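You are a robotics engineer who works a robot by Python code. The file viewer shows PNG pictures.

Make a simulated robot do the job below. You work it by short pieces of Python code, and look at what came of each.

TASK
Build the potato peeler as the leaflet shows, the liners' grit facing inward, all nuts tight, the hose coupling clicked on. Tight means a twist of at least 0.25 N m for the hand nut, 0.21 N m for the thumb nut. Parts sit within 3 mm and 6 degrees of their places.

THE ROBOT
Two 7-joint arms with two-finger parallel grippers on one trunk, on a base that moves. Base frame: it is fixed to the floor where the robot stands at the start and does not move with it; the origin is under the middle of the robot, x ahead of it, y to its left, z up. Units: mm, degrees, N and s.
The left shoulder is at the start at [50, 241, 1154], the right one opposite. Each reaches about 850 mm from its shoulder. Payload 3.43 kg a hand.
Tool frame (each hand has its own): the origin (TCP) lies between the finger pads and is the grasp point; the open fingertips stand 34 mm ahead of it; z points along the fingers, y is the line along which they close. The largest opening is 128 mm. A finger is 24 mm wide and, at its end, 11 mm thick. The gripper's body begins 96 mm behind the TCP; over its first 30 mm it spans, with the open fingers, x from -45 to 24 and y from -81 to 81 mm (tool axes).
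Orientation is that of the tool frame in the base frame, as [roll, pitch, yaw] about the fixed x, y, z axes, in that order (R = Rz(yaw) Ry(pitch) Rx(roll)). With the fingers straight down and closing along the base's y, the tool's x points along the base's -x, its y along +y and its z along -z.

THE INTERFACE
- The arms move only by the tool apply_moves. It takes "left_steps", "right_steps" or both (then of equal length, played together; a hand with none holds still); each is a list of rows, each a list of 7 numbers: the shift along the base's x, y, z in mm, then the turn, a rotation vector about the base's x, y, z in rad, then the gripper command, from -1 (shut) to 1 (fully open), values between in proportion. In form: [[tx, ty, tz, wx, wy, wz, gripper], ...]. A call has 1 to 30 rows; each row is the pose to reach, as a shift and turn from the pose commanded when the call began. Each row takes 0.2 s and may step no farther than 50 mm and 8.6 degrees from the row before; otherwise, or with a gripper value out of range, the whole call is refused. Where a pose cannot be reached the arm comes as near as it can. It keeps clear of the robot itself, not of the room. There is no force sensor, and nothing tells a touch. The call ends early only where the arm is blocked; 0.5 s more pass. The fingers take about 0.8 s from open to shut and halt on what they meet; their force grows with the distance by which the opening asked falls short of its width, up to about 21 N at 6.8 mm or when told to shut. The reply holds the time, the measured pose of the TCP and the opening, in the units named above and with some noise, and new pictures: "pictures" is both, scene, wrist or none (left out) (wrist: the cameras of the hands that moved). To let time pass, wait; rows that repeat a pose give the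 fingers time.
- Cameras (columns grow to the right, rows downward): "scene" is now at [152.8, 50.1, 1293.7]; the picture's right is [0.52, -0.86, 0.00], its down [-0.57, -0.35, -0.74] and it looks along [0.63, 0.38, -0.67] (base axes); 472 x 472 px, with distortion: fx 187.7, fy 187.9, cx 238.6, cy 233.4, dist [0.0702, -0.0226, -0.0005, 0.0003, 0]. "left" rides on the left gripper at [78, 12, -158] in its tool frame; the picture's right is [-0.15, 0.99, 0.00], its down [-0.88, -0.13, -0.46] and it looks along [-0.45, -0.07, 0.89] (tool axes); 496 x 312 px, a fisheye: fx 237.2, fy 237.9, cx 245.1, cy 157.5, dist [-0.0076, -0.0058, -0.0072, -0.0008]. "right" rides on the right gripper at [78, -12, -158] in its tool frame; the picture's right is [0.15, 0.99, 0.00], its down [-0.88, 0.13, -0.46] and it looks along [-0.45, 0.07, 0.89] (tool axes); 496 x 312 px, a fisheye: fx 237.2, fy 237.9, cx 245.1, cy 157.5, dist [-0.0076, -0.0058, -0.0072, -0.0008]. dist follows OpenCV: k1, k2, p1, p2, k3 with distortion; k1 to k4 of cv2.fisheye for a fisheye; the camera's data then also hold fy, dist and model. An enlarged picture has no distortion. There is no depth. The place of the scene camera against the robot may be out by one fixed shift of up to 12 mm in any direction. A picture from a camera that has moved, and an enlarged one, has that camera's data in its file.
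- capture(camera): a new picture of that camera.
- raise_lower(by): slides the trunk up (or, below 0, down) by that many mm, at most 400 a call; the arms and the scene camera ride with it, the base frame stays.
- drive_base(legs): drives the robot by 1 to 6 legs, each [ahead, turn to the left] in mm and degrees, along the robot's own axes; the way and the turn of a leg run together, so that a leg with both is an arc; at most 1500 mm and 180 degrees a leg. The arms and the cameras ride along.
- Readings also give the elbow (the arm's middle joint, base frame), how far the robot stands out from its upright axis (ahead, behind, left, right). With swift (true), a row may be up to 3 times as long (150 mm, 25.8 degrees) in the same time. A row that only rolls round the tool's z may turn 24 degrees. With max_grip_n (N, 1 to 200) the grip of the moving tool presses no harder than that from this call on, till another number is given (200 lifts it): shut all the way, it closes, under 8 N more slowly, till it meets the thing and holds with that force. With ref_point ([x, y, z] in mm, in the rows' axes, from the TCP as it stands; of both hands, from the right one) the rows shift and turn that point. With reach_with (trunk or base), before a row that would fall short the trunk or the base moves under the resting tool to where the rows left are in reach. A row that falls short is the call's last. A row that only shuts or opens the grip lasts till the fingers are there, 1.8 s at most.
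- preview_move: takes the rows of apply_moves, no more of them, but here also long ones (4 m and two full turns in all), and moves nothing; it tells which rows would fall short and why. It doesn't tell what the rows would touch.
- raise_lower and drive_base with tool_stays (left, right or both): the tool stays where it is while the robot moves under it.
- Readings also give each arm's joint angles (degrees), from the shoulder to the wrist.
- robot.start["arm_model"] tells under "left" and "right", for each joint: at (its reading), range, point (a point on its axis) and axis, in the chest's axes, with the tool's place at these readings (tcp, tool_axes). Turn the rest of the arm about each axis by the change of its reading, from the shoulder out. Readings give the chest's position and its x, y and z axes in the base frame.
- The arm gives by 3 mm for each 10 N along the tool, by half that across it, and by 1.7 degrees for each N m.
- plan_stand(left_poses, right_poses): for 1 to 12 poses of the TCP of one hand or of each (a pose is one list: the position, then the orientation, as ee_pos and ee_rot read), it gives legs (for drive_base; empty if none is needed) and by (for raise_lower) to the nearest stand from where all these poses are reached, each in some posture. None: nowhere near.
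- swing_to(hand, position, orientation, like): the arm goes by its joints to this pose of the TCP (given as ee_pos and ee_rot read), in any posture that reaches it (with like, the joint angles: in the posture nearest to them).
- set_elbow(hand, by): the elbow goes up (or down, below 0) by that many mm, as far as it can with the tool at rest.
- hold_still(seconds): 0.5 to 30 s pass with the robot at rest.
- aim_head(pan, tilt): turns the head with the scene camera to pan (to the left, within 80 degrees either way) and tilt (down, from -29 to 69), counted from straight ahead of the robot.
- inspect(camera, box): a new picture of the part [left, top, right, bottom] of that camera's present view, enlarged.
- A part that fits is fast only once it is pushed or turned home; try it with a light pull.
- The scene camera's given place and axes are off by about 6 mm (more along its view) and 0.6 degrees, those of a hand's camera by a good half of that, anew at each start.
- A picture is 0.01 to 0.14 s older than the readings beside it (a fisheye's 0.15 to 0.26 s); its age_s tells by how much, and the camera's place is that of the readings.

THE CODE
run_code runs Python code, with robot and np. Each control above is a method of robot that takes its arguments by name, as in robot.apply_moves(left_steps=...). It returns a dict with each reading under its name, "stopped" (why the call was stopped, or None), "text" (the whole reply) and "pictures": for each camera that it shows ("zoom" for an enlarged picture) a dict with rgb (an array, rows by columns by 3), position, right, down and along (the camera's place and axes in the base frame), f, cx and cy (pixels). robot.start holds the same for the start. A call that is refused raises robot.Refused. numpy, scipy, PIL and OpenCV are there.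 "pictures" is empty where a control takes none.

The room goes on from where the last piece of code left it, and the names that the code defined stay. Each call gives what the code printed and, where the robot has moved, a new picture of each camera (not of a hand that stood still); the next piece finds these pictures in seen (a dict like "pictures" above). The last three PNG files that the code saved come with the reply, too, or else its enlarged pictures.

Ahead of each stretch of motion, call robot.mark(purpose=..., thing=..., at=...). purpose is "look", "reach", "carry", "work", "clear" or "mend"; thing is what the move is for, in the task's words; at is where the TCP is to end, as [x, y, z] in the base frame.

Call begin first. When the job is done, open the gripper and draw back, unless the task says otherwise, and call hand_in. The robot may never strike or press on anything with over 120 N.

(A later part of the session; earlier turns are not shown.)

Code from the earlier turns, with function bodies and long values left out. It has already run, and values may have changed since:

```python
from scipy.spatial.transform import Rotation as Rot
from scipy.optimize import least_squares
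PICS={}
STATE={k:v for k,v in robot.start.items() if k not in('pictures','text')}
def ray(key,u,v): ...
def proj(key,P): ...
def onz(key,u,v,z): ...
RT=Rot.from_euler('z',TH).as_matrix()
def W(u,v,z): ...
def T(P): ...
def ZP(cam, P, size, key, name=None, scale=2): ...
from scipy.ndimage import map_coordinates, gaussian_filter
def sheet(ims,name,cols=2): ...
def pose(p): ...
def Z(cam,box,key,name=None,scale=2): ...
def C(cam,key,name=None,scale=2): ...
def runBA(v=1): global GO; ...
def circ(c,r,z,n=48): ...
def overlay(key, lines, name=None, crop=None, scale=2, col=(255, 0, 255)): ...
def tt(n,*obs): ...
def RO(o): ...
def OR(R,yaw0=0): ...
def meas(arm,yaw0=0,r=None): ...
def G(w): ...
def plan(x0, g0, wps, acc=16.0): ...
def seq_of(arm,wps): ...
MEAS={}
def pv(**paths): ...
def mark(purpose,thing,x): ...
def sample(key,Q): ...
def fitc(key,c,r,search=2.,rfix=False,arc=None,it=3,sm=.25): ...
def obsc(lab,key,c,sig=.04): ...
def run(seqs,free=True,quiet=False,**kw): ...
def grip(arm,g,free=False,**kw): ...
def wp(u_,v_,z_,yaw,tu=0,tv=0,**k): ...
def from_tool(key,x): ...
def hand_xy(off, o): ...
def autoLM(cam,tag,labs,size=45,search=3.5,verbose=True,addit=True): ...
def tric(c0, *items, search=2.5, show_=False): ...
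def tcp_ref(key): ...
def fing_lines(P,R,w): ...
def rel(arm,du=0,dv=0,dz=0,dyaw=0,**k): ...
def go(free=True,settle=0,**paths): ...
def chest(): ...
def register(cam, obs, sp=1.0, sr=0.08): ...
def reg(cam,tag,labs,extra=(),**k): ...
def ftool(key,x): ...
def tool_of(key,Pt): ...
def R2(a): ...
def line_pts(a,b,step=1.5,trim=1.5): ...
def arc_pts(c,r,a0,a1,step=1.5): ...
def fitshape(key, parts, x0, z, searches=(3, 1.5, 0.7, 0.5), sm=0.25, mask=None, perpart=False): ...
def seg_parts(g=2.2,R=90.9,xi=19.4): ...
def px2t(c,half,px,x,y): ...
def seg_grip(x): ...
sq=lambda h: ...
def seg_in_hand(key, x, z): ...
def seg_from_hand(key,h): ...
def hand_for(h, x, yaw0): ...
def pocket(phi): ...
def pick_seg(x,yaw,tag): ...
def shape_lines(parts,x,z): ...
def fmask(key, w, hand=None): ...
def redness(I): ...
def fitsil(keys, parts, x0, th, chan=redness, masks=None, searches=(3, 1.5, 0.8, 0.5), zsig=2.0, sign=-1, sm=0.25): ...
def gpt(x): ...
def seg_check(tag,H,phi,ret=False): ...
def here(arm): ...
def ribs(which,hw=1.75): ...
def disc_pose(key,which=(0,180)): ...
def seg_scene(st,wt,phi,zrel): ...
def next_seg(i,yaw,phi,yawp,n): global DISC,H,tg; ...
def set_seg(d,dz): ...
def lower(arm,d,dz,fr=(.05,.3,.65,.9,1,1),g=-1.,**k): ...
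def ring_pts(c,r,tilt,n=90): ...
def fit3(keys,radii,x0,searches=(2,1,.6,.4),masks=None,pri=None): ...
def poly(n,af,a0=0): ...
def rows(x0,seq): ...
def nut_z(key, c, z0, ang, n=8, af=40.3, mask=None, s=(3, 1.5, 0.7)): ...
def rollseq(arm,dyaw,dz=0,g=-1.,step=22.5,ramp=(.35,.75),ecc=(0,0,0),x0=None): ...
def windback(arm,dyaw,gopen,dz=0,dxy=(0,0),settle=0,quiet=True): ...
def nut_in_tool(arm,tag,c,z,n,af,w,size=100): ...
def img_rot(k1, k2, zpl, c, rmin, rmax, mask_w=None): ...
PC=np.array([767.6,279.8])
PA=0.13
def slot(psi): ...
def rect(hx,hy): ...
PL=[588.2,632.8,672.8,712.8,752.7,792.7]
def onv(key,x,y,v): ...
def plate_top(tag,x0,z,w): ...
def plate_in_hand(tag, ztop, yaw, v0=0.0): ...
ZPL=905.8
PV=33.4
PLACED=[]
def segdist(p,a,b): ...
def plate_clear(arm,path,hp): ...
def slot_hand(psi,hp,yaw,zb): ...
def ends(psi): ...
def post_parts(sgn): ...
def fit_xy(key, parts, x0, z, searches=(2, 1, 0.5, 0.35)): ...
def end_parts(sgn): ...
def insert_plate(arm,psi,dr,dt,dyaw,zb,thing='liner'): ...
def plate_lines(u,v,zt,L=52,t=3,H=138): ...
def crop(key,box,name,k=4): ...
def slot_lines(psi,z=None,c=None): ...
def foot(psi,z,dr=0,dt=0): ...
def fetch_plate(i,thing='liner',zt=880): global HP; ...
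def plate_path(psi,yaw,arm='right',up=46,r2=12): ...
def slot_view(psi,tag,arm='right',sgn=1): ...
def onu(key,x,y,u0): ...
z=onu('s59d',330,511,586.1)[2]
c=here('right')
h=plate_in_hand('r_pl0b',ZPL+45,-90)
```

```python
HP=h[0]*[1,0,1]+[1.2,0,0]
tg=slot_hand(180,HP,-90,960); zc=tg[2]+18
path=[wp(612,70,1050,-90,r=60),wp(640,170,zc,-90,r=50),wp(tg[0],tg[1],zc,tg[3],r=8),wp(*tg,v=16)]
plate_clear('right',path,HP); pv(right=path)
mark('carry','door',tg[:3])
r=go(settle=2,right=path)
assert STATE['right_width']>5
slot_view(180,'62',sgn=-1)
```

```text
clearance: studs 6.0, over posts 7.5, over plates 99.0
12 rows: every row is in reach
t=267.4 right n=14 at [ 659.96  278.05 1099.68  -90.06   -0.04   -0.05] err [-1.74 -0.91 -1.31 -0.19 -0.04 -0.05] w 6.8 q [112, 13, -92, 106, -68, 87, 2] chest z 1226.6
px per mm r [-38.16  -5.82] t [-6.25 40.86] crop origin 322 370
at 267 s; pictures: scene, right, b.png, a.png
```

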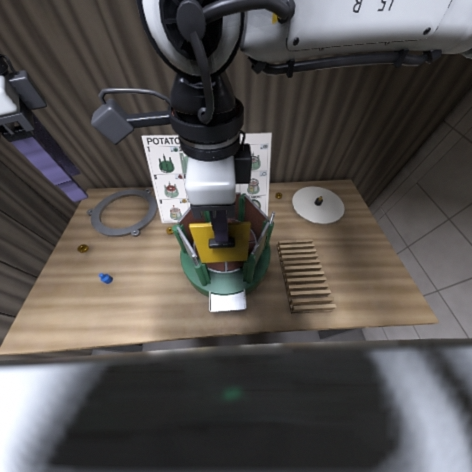

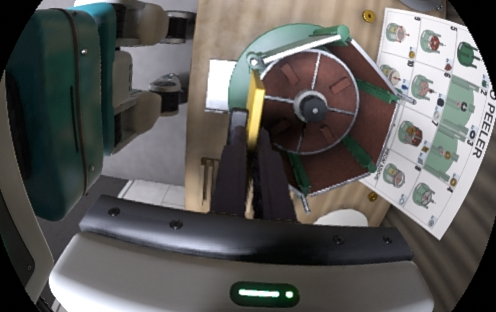

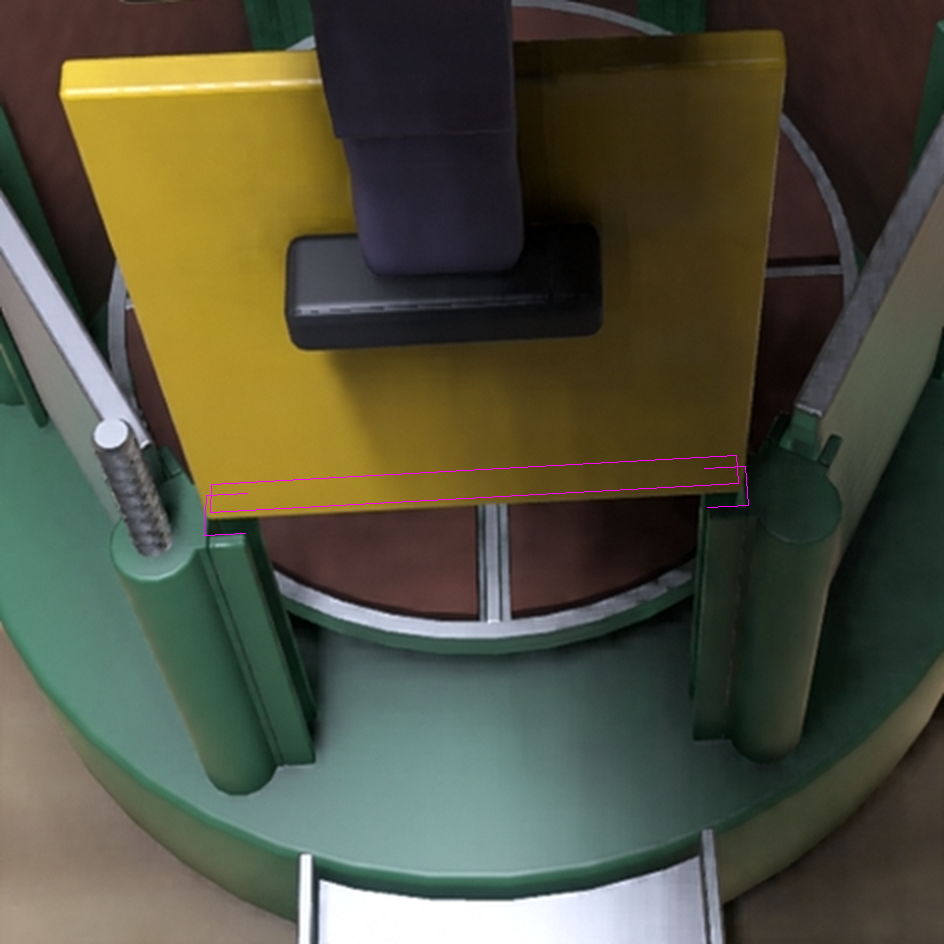

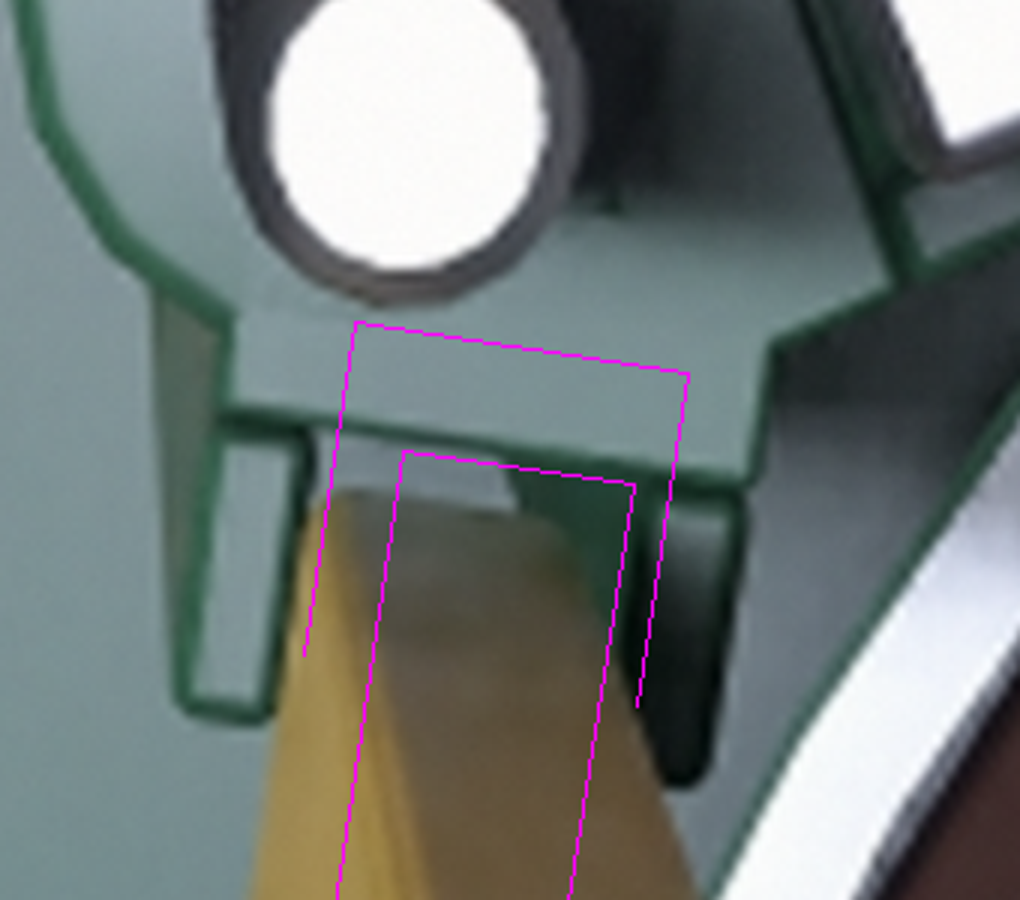

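```python
ims=[]
for s in(-1,1):
    e=slot(180)+R2(180+PA)@[0,52*s]; ZP('scene',W(*e,955),24,'s62e'); ims.append(overlay('s62e',slot_lines(180)+foot(180,959,1.5),None))
sheet(ims,'a.png')
```

```text
at 267 s; pictures: a.png
```

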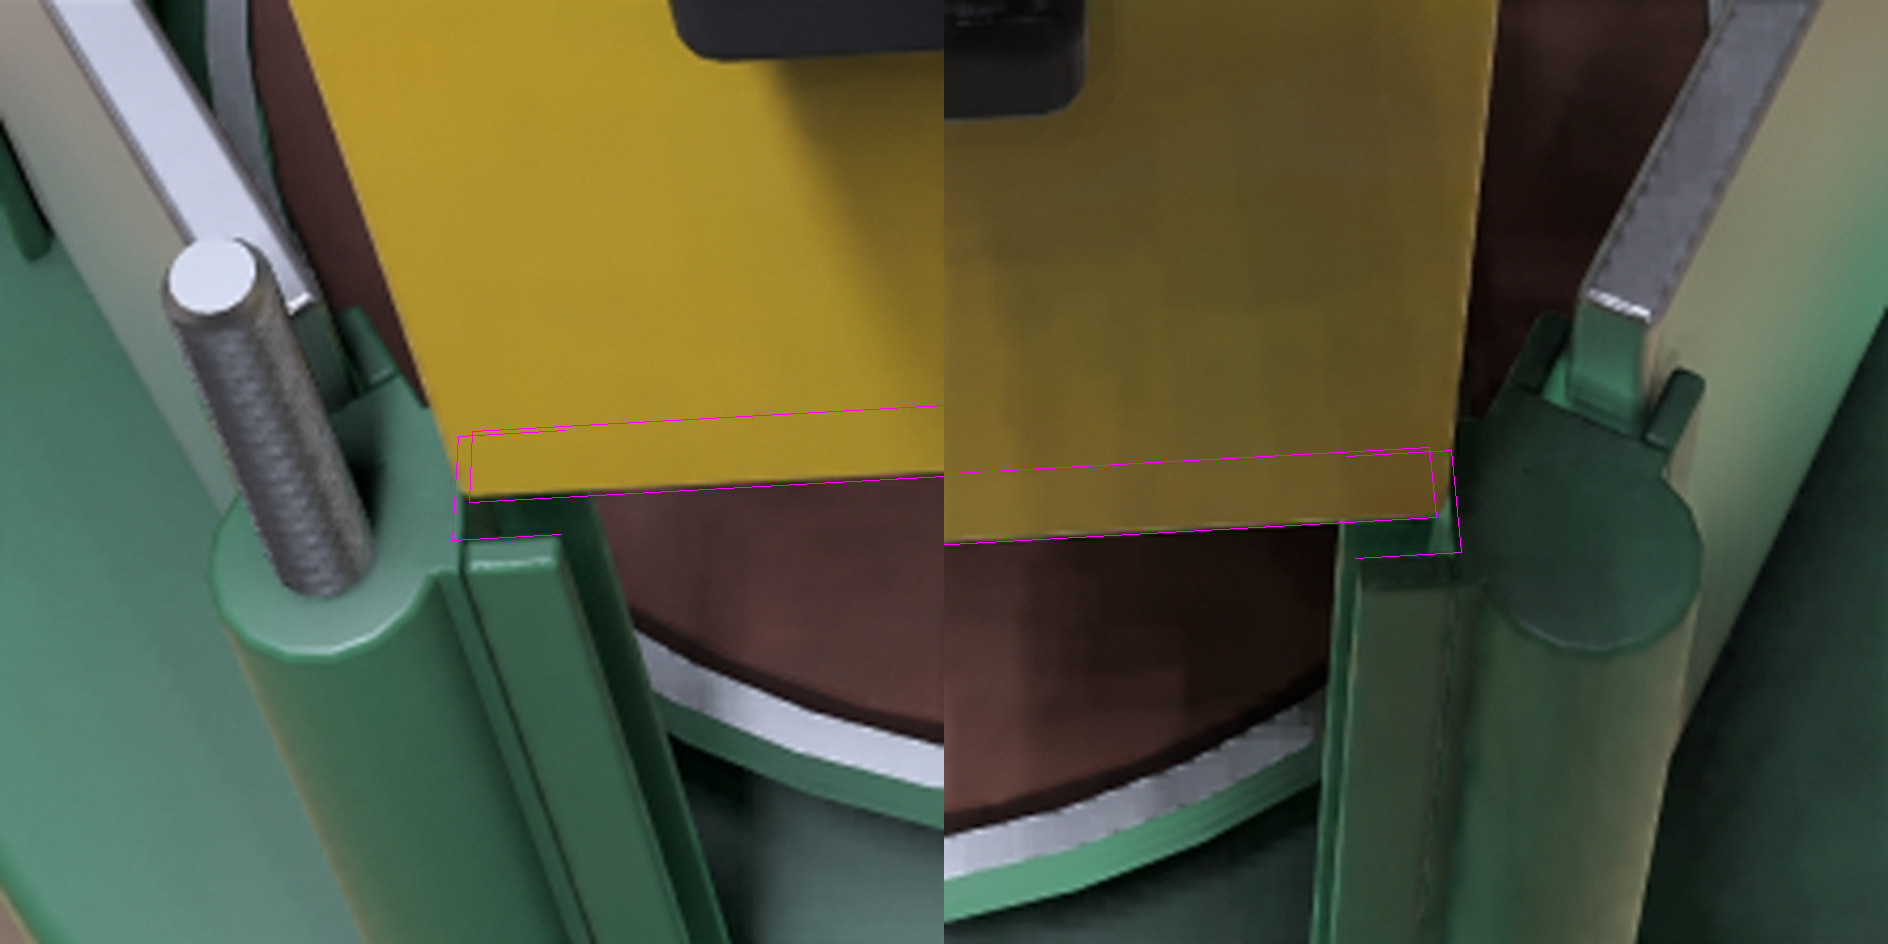

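```python
ok=insert_plate('right',180,-1.7,.15,.2,959.8,thing='door'); print(ok)
ZP('scene',W(*slot(180),900),110,'s63'); overlay('s63',foot(180,968.2)+slot_lines(180),'a.png')
ZP('right',W(slot(180)[0],slot(180)[1]+45,955),150,'r63','b.png')
```

```text
t=268.5 right n=4 at [ 663.29  278.78 1086.28  -89.6    -0.02    0.05] err [ 0.76  0.42  0.24  0.16 -0.    0.08] w 6.8 q [111, 13, -93, 106, -70, 86, 1] chest z 1226.6
t=270.0 right n=7 at [662.12 278.11 970.51 -89.64  -0.09   0.05] err [-0.41 -0.25 -0.23  0.12 -0.07  0.07] w 6.8 q [101, 11, -104, 109, -84, 75, 5] chest z 1229.4
True
at 270 s; pictures: scene, right, a.png, b.png
```

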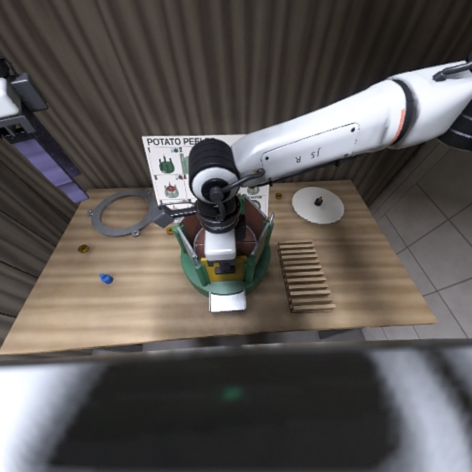

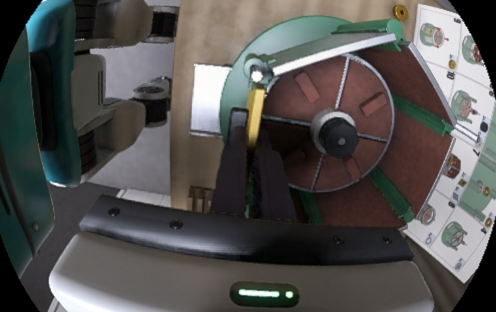

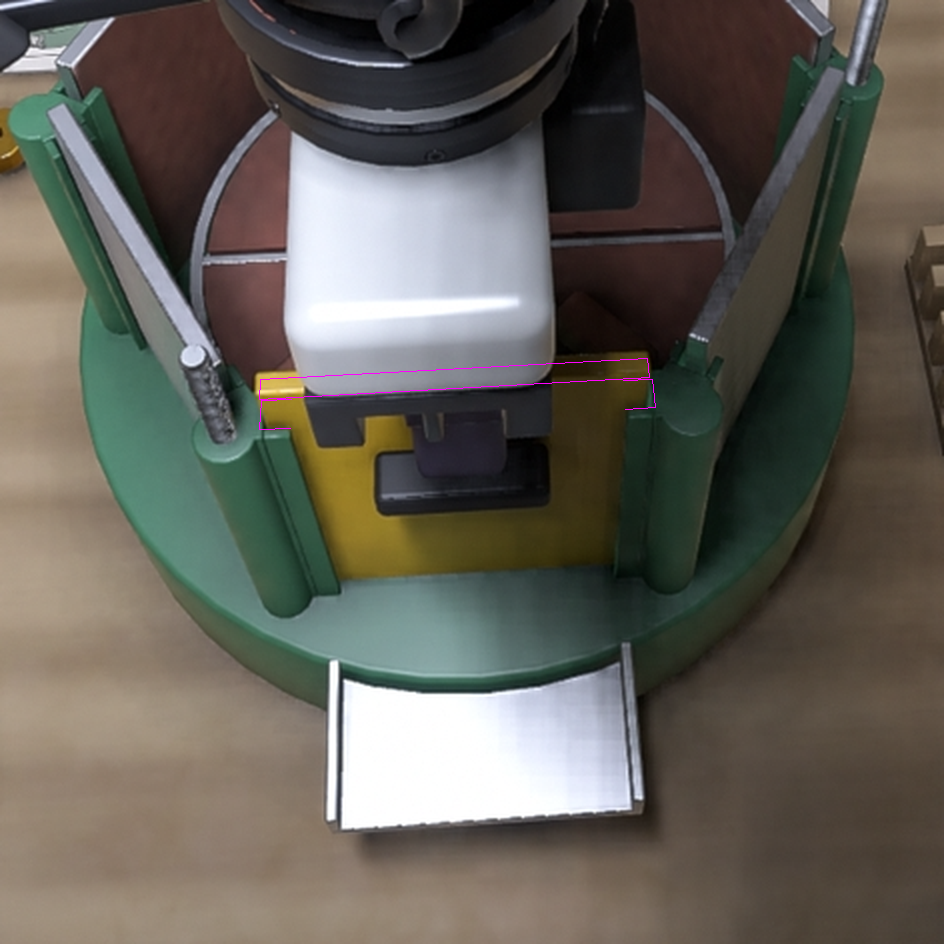

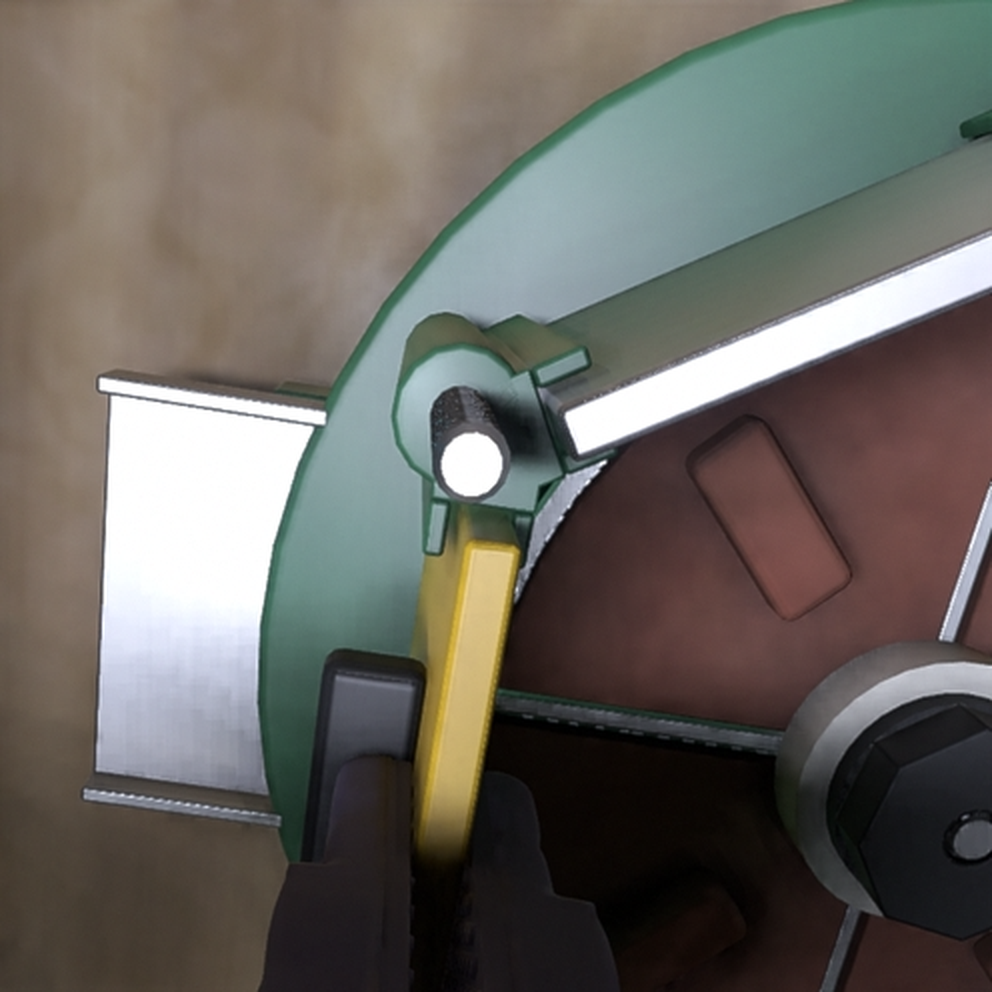

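```python
PLACED.append(180)
c=here('right'); mark('clear','door',[830,30,1075]); grip('right',G(22),quiet=True)
go(right=[wp(c[0],c[1],1062,c[3],r=25),wp(830,30,1075,0,g=G(50))])
ZP('scene',W(*PC,930),130,'s64'); overlay('s64',sum([foot(p,968.2) for p in PLACED],[]),'a.png')
ZP('scene',W(1003,682,770),85,'s64_ring','b.png')
ZP('left',W(1003,682,770),170,'l64_ring','c.png')
```

```text
t=274.8 right n=18 at [ 829.52   29.15 1074.19    0.24    0.14    0.07] err [-0.48 -0.85 -0.81  0.24  0.14  0.07] w 49.8 q [101, 42, -92, 86, -82, 96, -136] chest z 1227.7
at 275 s; pictures: scene, right, a.png, b.png, c.png
```

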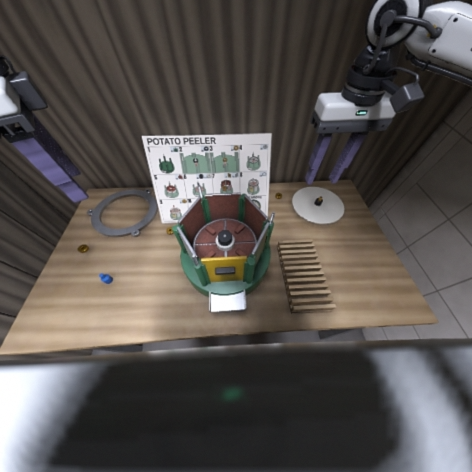

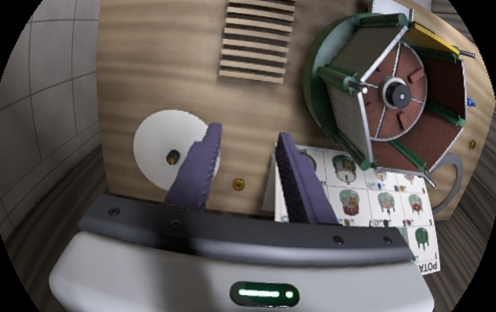

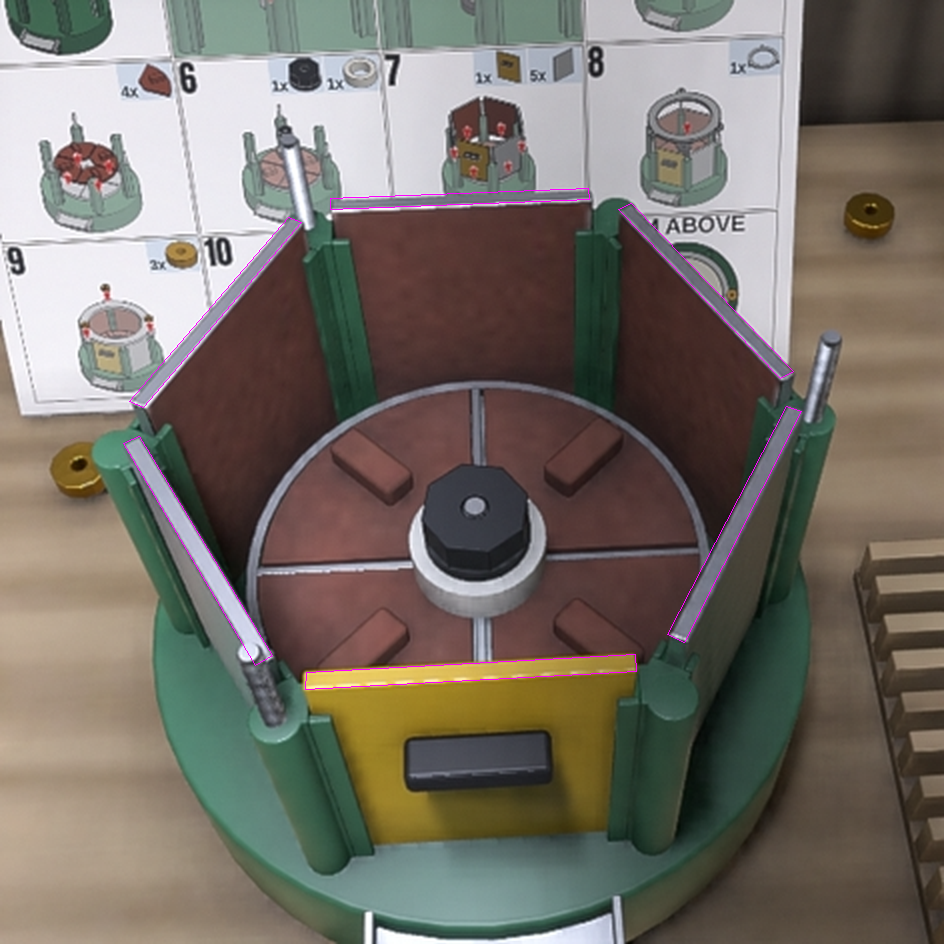

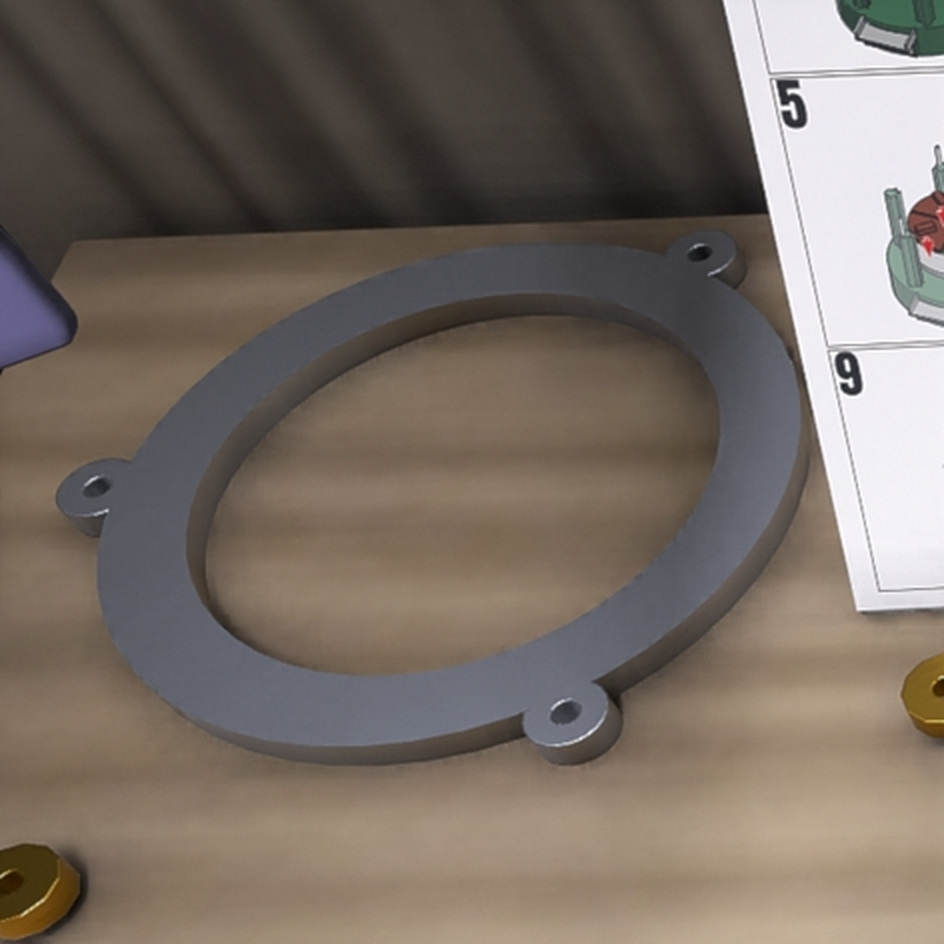

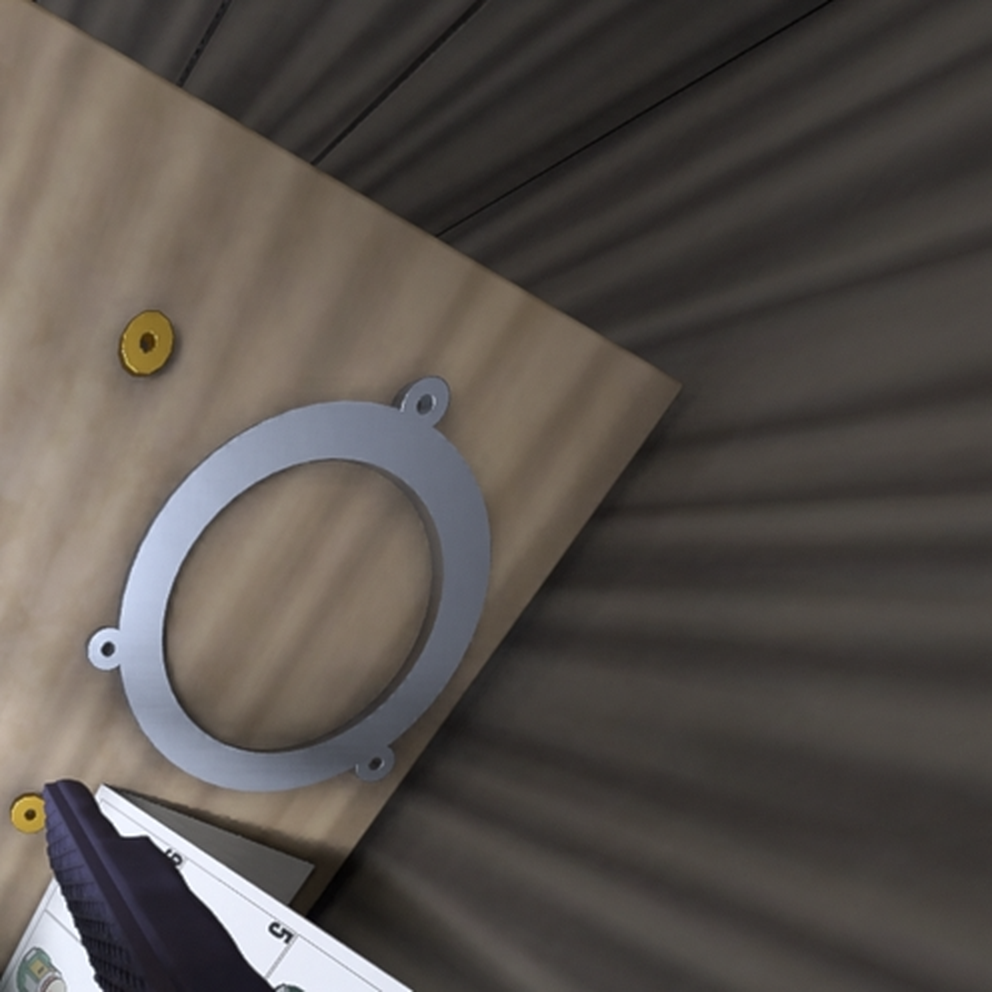

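```python
l1=tt('lug1',('s64_ring',566,711),('l64_ring',107.5,649))
l2=tt('lug2',('s64_ring',97,486),('l64_ring',426,403))
l3=tt('lug3',('s64_ring',700,252),('l64_ring',374.5,764))
c=(l1+l2+l3)/3; print(c,[np.linalg.norm((l-c)[:2]) for l in(l1,l2,l3)])
for k,ps in(('l64_ring',[(120,600),(163,620),(490,560),(432,560),(340,401),(335,459)]),):
    for p in ps: q=T(onz(k,*p,771)); print(p,q,np.linalg.norm((q-c)[:2]))
```

```text
lug1 [892.25 617.08 770.44] [0.0, 0.0]
lug2 [1004.2  811.4  768.8] [0.0, 0.0]
lug3 [1114.12  617.74  770.56] [0.2, 0.2]
[1003.52  682.07  769.93] [np.float64(128.86220519246402), np.float64(129.33073836169262), np.float64(127.94712947837571)]
(120, 600) [885.05 647.63 771.  ] 123.37338439226981
(163, 620) [918.07 647.24 771.  ] 92.27981807528172
(490, 560) [1098.29  757.15  771.  ] 120.90457731976554
(432, 560) [1062.97  743.28  771.  ] 85.32579707539803
(340, 401) [954.47 792.56 771.  ] 120.8864481088943
(335, 459) [969.72 766.86 771.  ] 91.27704925311726
at 275 s; pictures: none, as the robot has not moved
```

```python
for k in('l64_ring','s64_ring'):
    for r0 in(121,89.5):
        cc,rr,e=fitc(k,[1003,682,770.3],r0,search=3); cc,rr,e=fitc(k,cc,rr,search=1.5); print(k,cc,rr,e)
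RC=np.array([1003.3,681.9]); RA=-.2
def ring_lines(c,z,ang,tilt=(0,0),ro=121,ri=89.5,bottom=False):
    Rm=Rot.from_rotvec(np.radians([tilt[0],tilt[1],0])).as_matrix(); L=[circ([0,0],ro,0,96),circ([0,0],ri,0,96)]
    for a in(0,120,240):
        p=128*np.array([np.cos(np.radians(ang+a)),np.sin(np.radians(ang+a))]); L+=[circ(p,4.8,0,24),circ(p,13,0,32)]
        if bottom: L+=[circ(p,13,-12,32)]
    if bottom: L+=[circ([0,0],ro,-12,96),circ([0,0],ri,-12,96)]
    return [l@Rm.T+[c[0],c[1],z] for l in L]
overlay('l64_ring',ring_lines(RC,770.3,90+RA),'a.png',crop=(40,330,540,830),scale=2)
overlay('s64_ring',ring_lines(RC,770.3,90+RA,bottom=True),'b.png')
gp=RC+[-105.3,0]; c=here('left'); print(c)
fin=np.array(PC[:2])+105.3*np.array([np.cos(np.radians(120)),np.sin(np.radians(120))])
pv(left=[wp(*gp,900,90,r=50),wp(*gp,794,90,r=0),wp(*gp,900,90,r=60),wp(790,640,1050,70,r=80),wp(*fin,1050,30,r=8),wp(*fin,1003,30)])
```

```text
l64_ring [1003.5   681.96  770.3 ] 121.25539333103629 0.09559261808369207
l64_ring [1003.57  682.    770.3 ] 92.01087145796807 0.09251391095647495
s64_ring [1002.9  681.8  770.3] 120.89199861262146 0.09409119624813664
s64_ring [1002.85  681.99  770.3 ] 91.68857663992267 0.06603468333105814
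[ 774.71  559.33 1127.7   -60.19    0.06   -0.01]
42 rows: every row is in reach
at 275 s; pictures: scene, a.png, b.png
```

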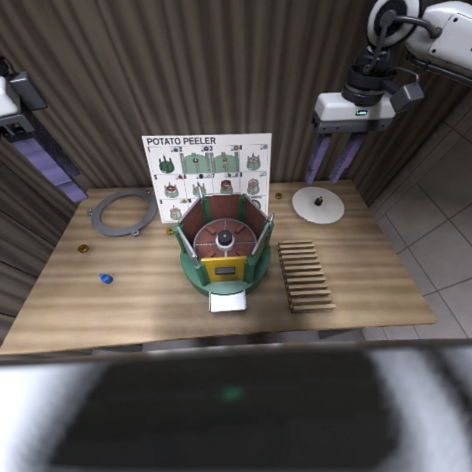

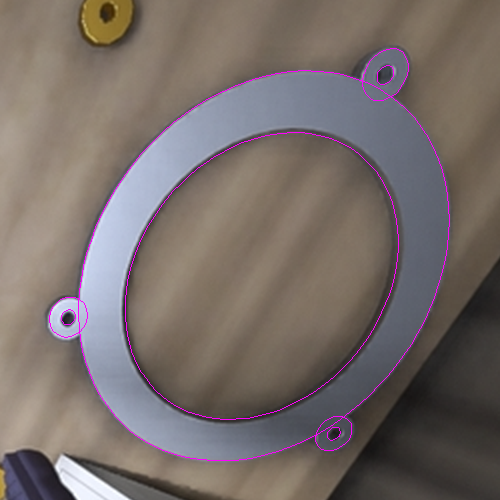

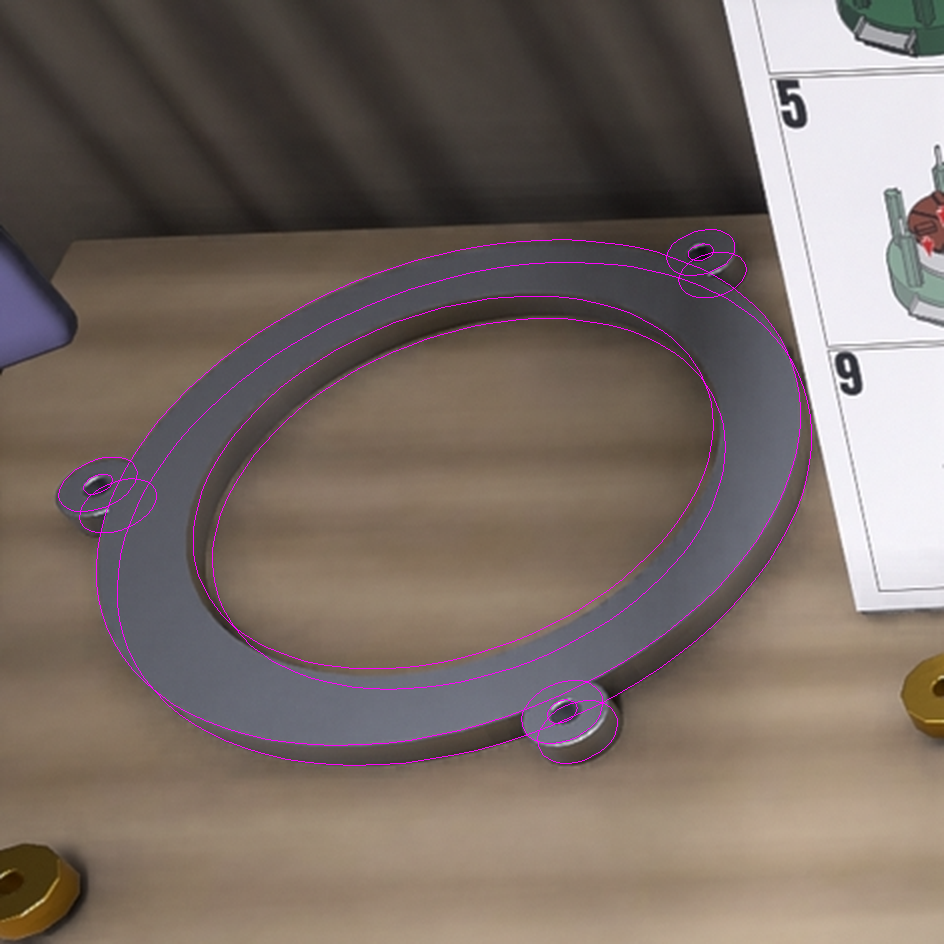

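```python
RC=np.array([1003.3,682.]); gp=RC+[-106.2,0]
mark('reach','top ring',[*gp,795])
go(left=[wp(*gp,900,90,r=60,g=G(52)),wp(*gp,795.3,90,v=24)],settle=1)
ZP('left',W(gp[0],gp[1]-20,770),130,'l65','a.png')
ZP('scene',W(*gp,775),40,'s65','b.png')
```

```text
t=279.8 left n=25 at [897.87 681.15 794.5   90.35   0.03  -0.03] err [ 0.77 -0.85 -0.8   0.35  0.03 -0.03] w 51.8 q [71, 38, -96, 41, 93, -68, 95] chest z 1229.5
at 280 s; pictures: scene, left, a.png, b.png
```

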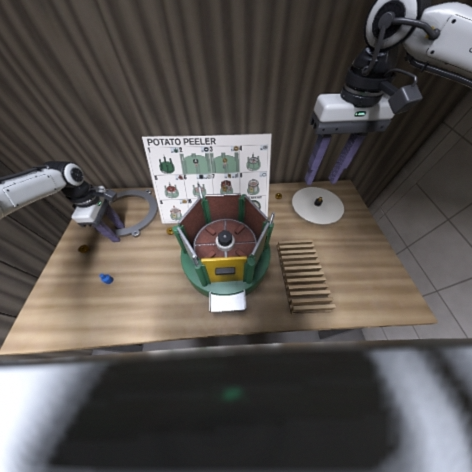

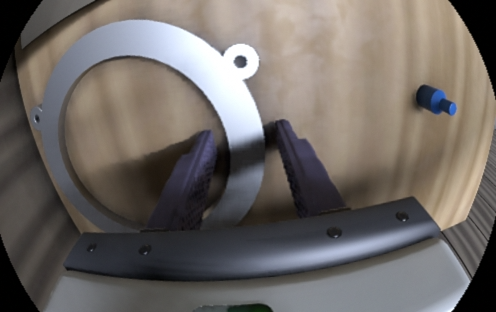

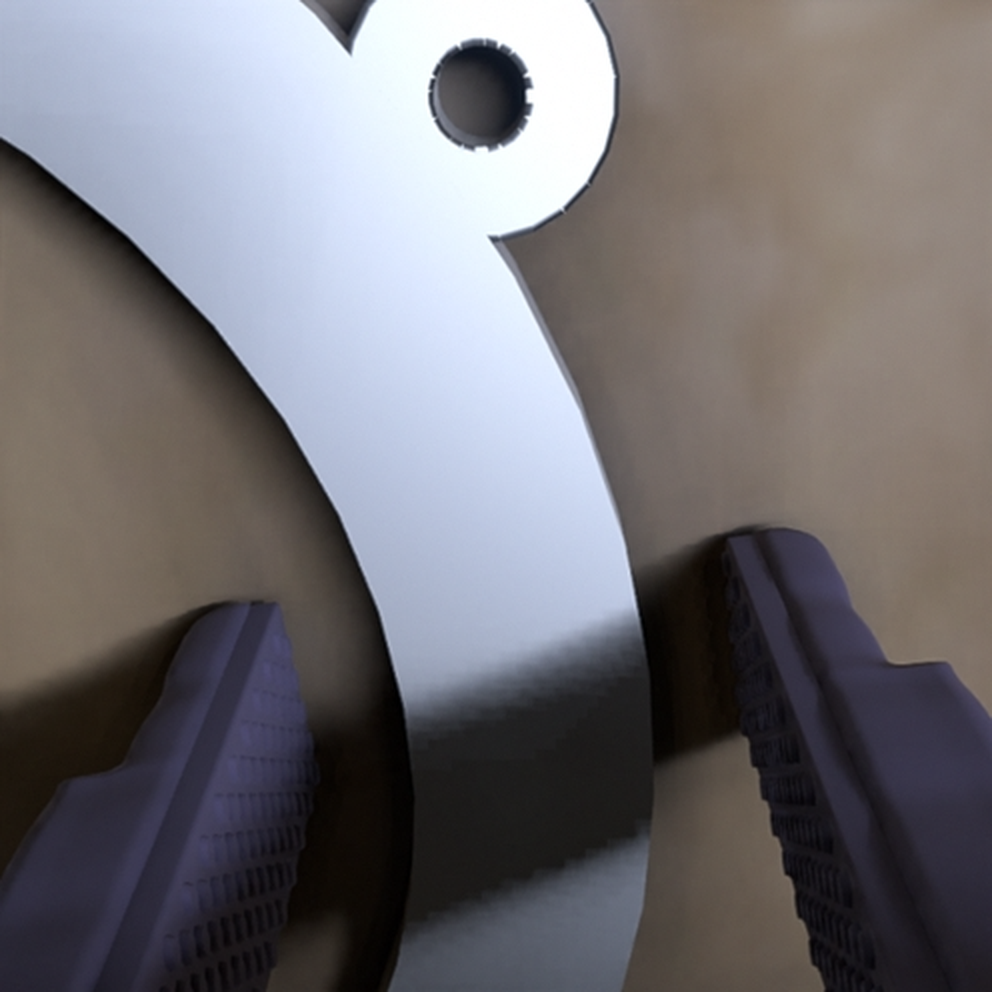

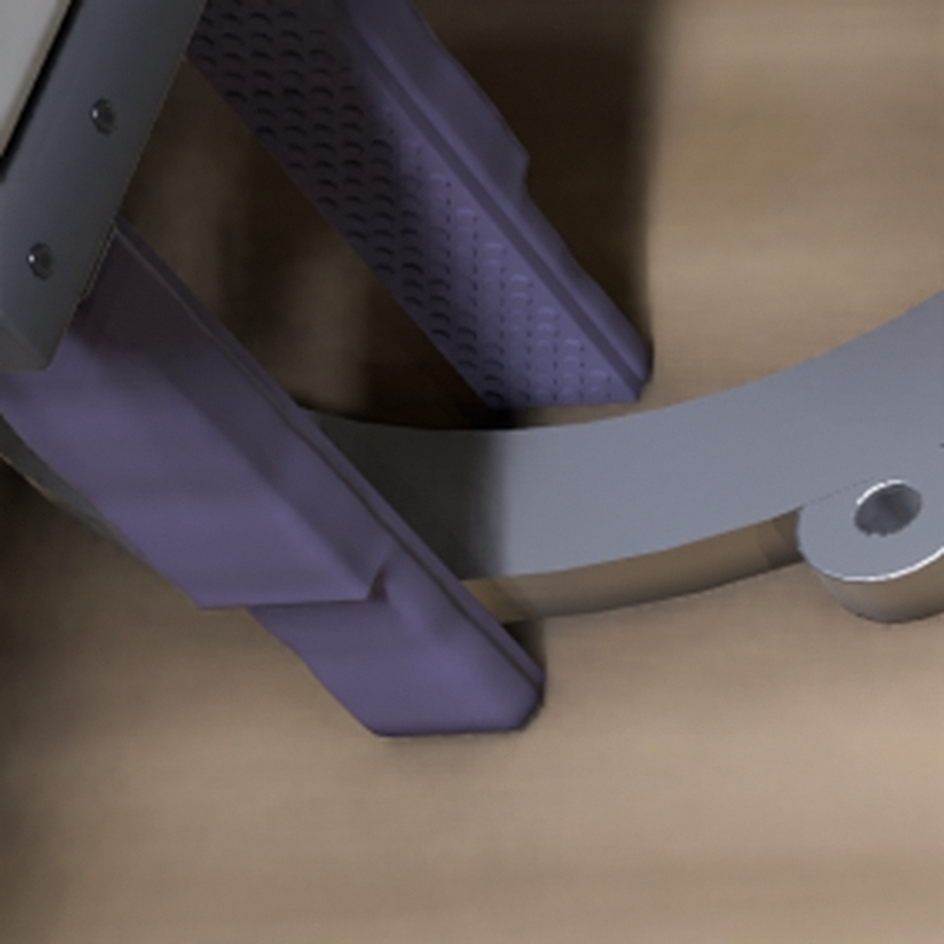

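```python
grip('left',-1)
def ring_shots(tag,cam='left'):
    Z(cam,[20,10,170,160],tag+'a',None); Z(cam,[150,10,300,160],tag+'b',None); Z(cam,[30,110,160,240],tag+'c',None)
    return [tag+k for k in'abc']
K66=ring_shots('l66_'); print(MEAS['left'])
mark('carry','top ring',[*gp,835])
go(free=False,left=[rel('left',0,0,40,v=12)],settle=2)
K67=ring_shots('l67_'); ZP('scene',W(1003,682,800),85,'s67_ring')
overlay('s67_ring',ring_lines(RC,810.3,90+RA,ri=92,bottom=True),'b.png')
sheet([overlay(k,ring_lines(RC,810.3,90+RA,ri=92),scale=1) for k in K67]+[overlay(k,ring_lines(RC,770.3,90+RA,ri=92),scale=1) for k in K66],'a.png',3)
```

```text
t=281.0 left n=1 at [897.87 680.87 794.14  90.22   0.12   0.01] err [ 0.39 -0.7  -0.76  0.05  0.1   0.02] w 26.9 q [71, 38, -96, 42, 93, -68, 95] chest z 1229.5
[897.87 680.87 794.14  90.22   0.12   0.01]
t=282.6 left n=6 at [897.07 680.78 834.84  90.15  -0.07  -0.07] err [-0.42 -0.8  -0.06 -0.02 -0.08 -0.05] w 28.2 q [75, 42, -95, 49, 91, -72, 98] chest z 1229.5
at 283 s; pictures: scene, left, b.png, a.png
```

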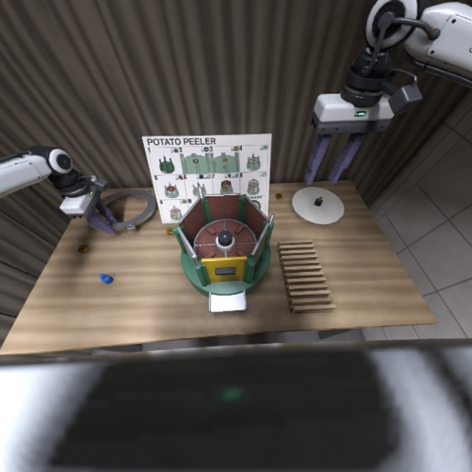

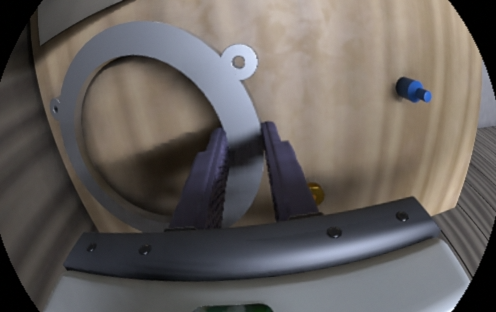

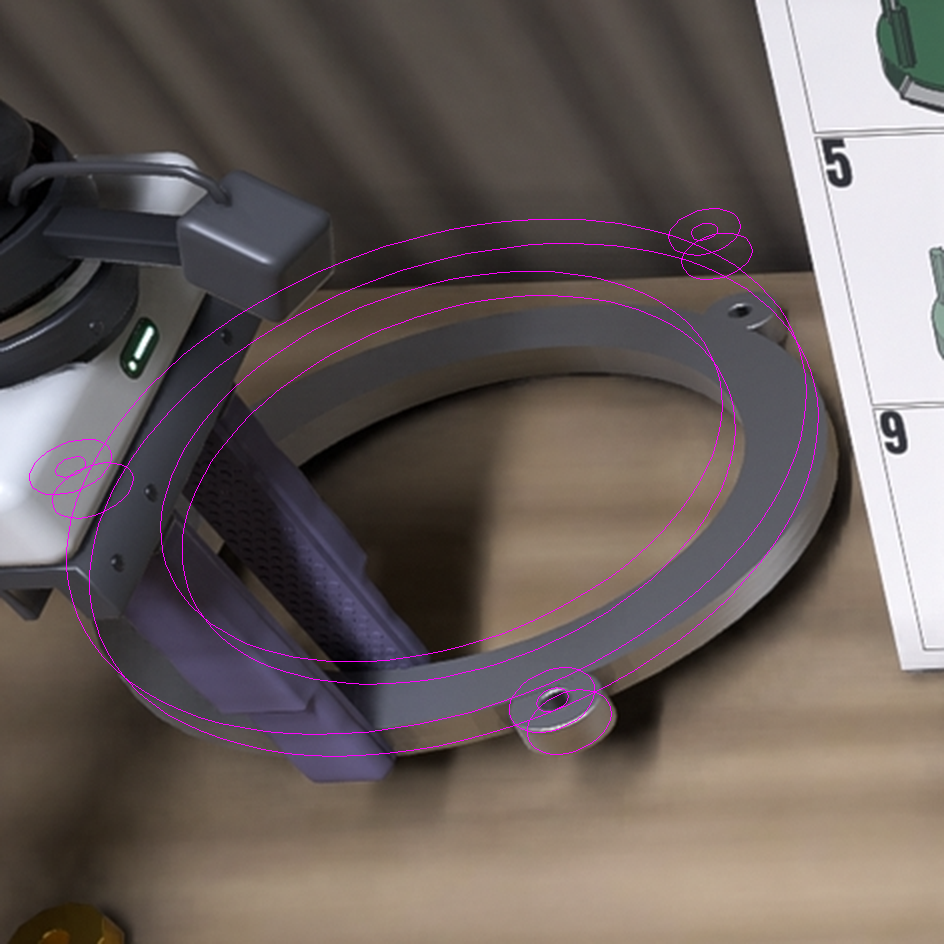

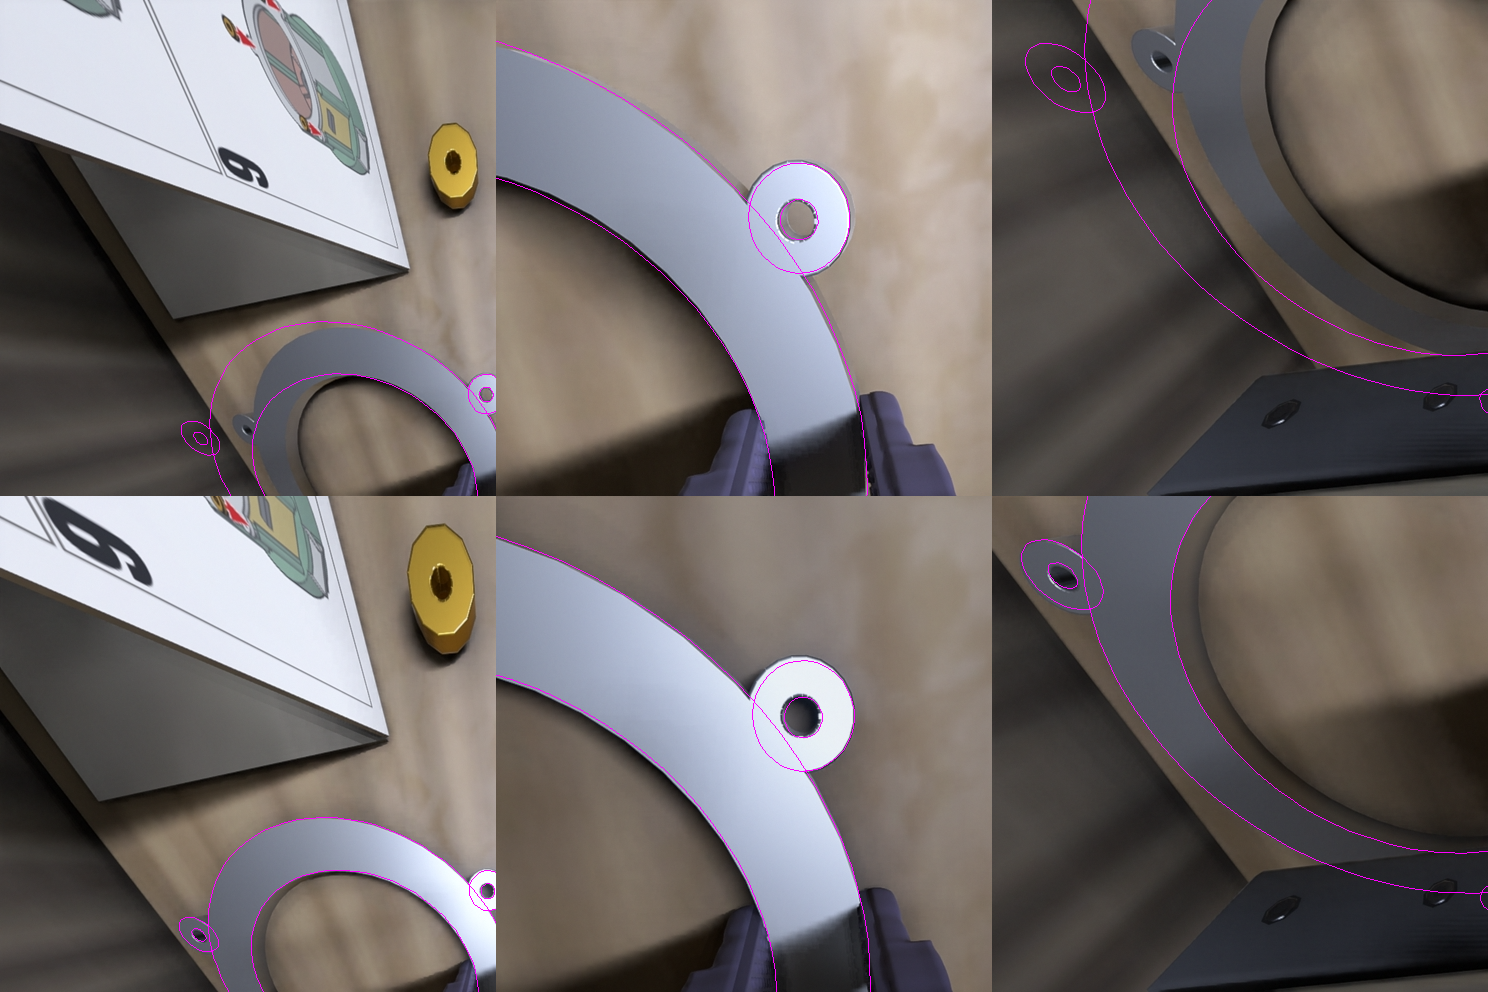

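```python
def ring_R(x): return Rot.from_rotvec(np.radians([x[3],x[4],0])).as_matrix()@Rot.from_euler('z',x[5],degrees=True).as_matrix()
def ring_model():
    P=[];N=[];I=[]
    for a in np.arange(0,360,1.5):
        d=np.array([np.cos(np.radians(a)),np.sin(np.radians(a)),0])
        if abs((a+60)%120-60)>7: P.append(d*120.9);N.append(d);I.append(0)
        P.append(d*91.9);N.append(-d);I.append(1)
    for k in range(3):
        c=128*np.array([np.cos(np.radians(120*k)),np.sin(np.radians(120*k)),0])
        for a in np.arange(-100,101,5):
            d=np.array([np.cos(np.radians(a+120*k)),np.sin(np.radians(a+120*k)),0]); P.append(c+d*13.1+[0,0,-.3]);N.append(d);I.append(2+k)
    return np.array(P),np.array(N),np.array(I)
RM=ring_model()
def ring_fit(keys,x0,masks=None,searches=(3,1.5,.8,.5),free=range(6),th=12,verbose=False):
    x=np.array(x0,float); P,N,I=RM; free=list(free)
    for s in searches:
        D=[]; R=ring_R(x); Q=P@R.T+x[:3]; Nw=N@R.T
        for j,key in enumerate(keys):
            p=PICS[key]; c=T(pose(p)[0]); t=np.arange(-s-.6,s+.601,.05)
            Im=sample(key,Q[:,None]+Nw[:,None]*t[None,:,None]); g=np.linalg.norm(np.gradient(gaussian_filter(Im,(0,5,0)),axis=1),axis=2); g[:,np.abs(t)>s]=0
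            e=t[g.argmax(1)]; uv=proj(p,Q@RT.T)/p['scale']; ok=(uv.min(1)>4)&(uv[:,0]<p['rgb'].shape[1]-4)&(uv[:,1]<p['rgb'].shape[0]-4)&((Q-c)@T(np.array(p['along']))>20)
            if masks:
                for m in masks[j]: ok&=m(Q[:,:2],Q[:,2])>0
            if ok.sum()<3: continue
            w=np.minimum(g.max(1)/np.median(g.max(1)[ok]),1)*ok
            E=Q+Nw*e[:,None]; tg_=np.cross(R[:,2],Nw); n=np.cross(E-c,tg_); n/=np.linalg.norm(n,axis=1)[:,None]; D.append((c,n,w,key))
        def f(y):
            z=x.copy(); z[free]=y; Qn=P@ring_R(z).T+z[:3]; return np.concatenate([w*((Qn-c)*n).sum(1) for c,n,w,k in D])
        sol=least_squares(f,x[free],loss='cauchy',f_scale=max(.08,s*.12)); x[free]=sol.x
    W_=np.concatenate([d[2] for d in D]); return x,round(float(np.median(np.abs(sol.fun[W_>.3]))),3),int((W_>.3).sum())
def ring_L(x,bottom=False):
    L=ring_lines([0,0],0,0,ri=92,bottom=bottom); R=ring_R(x); return [l@R.T+x[:3] for l in L]
def ring_at(x,a,r=106.5,z=0): return x[:3]+ring_R(x)@np.array([r*np.cos(np.radians(a)),r*np.sin(np.radians(a)),z])
fm=lambda ks,w:[[fmask(k,w)] for k in ks]
x66=ring_fit(K66,[1003.3,682,770.3,0,0,90],fm(K66,28)); print(x66,tool_of(K66[1],ring_at(x66[0],90)))
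x67=ring_fit(K67,[1002,682,791.5,0,10,90],fm(K67,28),searches=(6,4,2,1,.6)); print(x67,tool_of(K67[1],ring_at(x67[0],90)),'far lower edge',ring_at(x67[0],270,121,-12),ring_at(x67[0],240,141,-12))
robot.hold_still(seconds=3)
K68=ring_shots('l68_'); x68=ring_fit(K68,x67[0],fm(K68,28)); print(x68,tool_of(K68[1],ring_at(x68[0],90)))
sheet([overlay(k,ring_L(x68[0]),scale=1) for k in K68],'a.png',3)
ZP('scene',W(*gp,810),36,'s68','b.png')
```

```text
(array([1003.48,  682.27,  770.96,   -0.12,    0.29,   90.19]), 0.062, 471) [-0.63  0.97 22.88]
(array([1002.37,  682.51,  792.89,   -0.69,    9.37,   90.2 ]), 0.07, 492) [-0.49 -0.17 25.25] far lower edge [1119.81  682.67  761.36] [1121.21  612.18  761.99]
(array([1002.19,  682.54,  792.38,   -0.75,    9.77,   90.26]), 0.086, 494) [-0.46 -0.11 25.21]
at 286 s; pictures: scene, a.png, b.png
```

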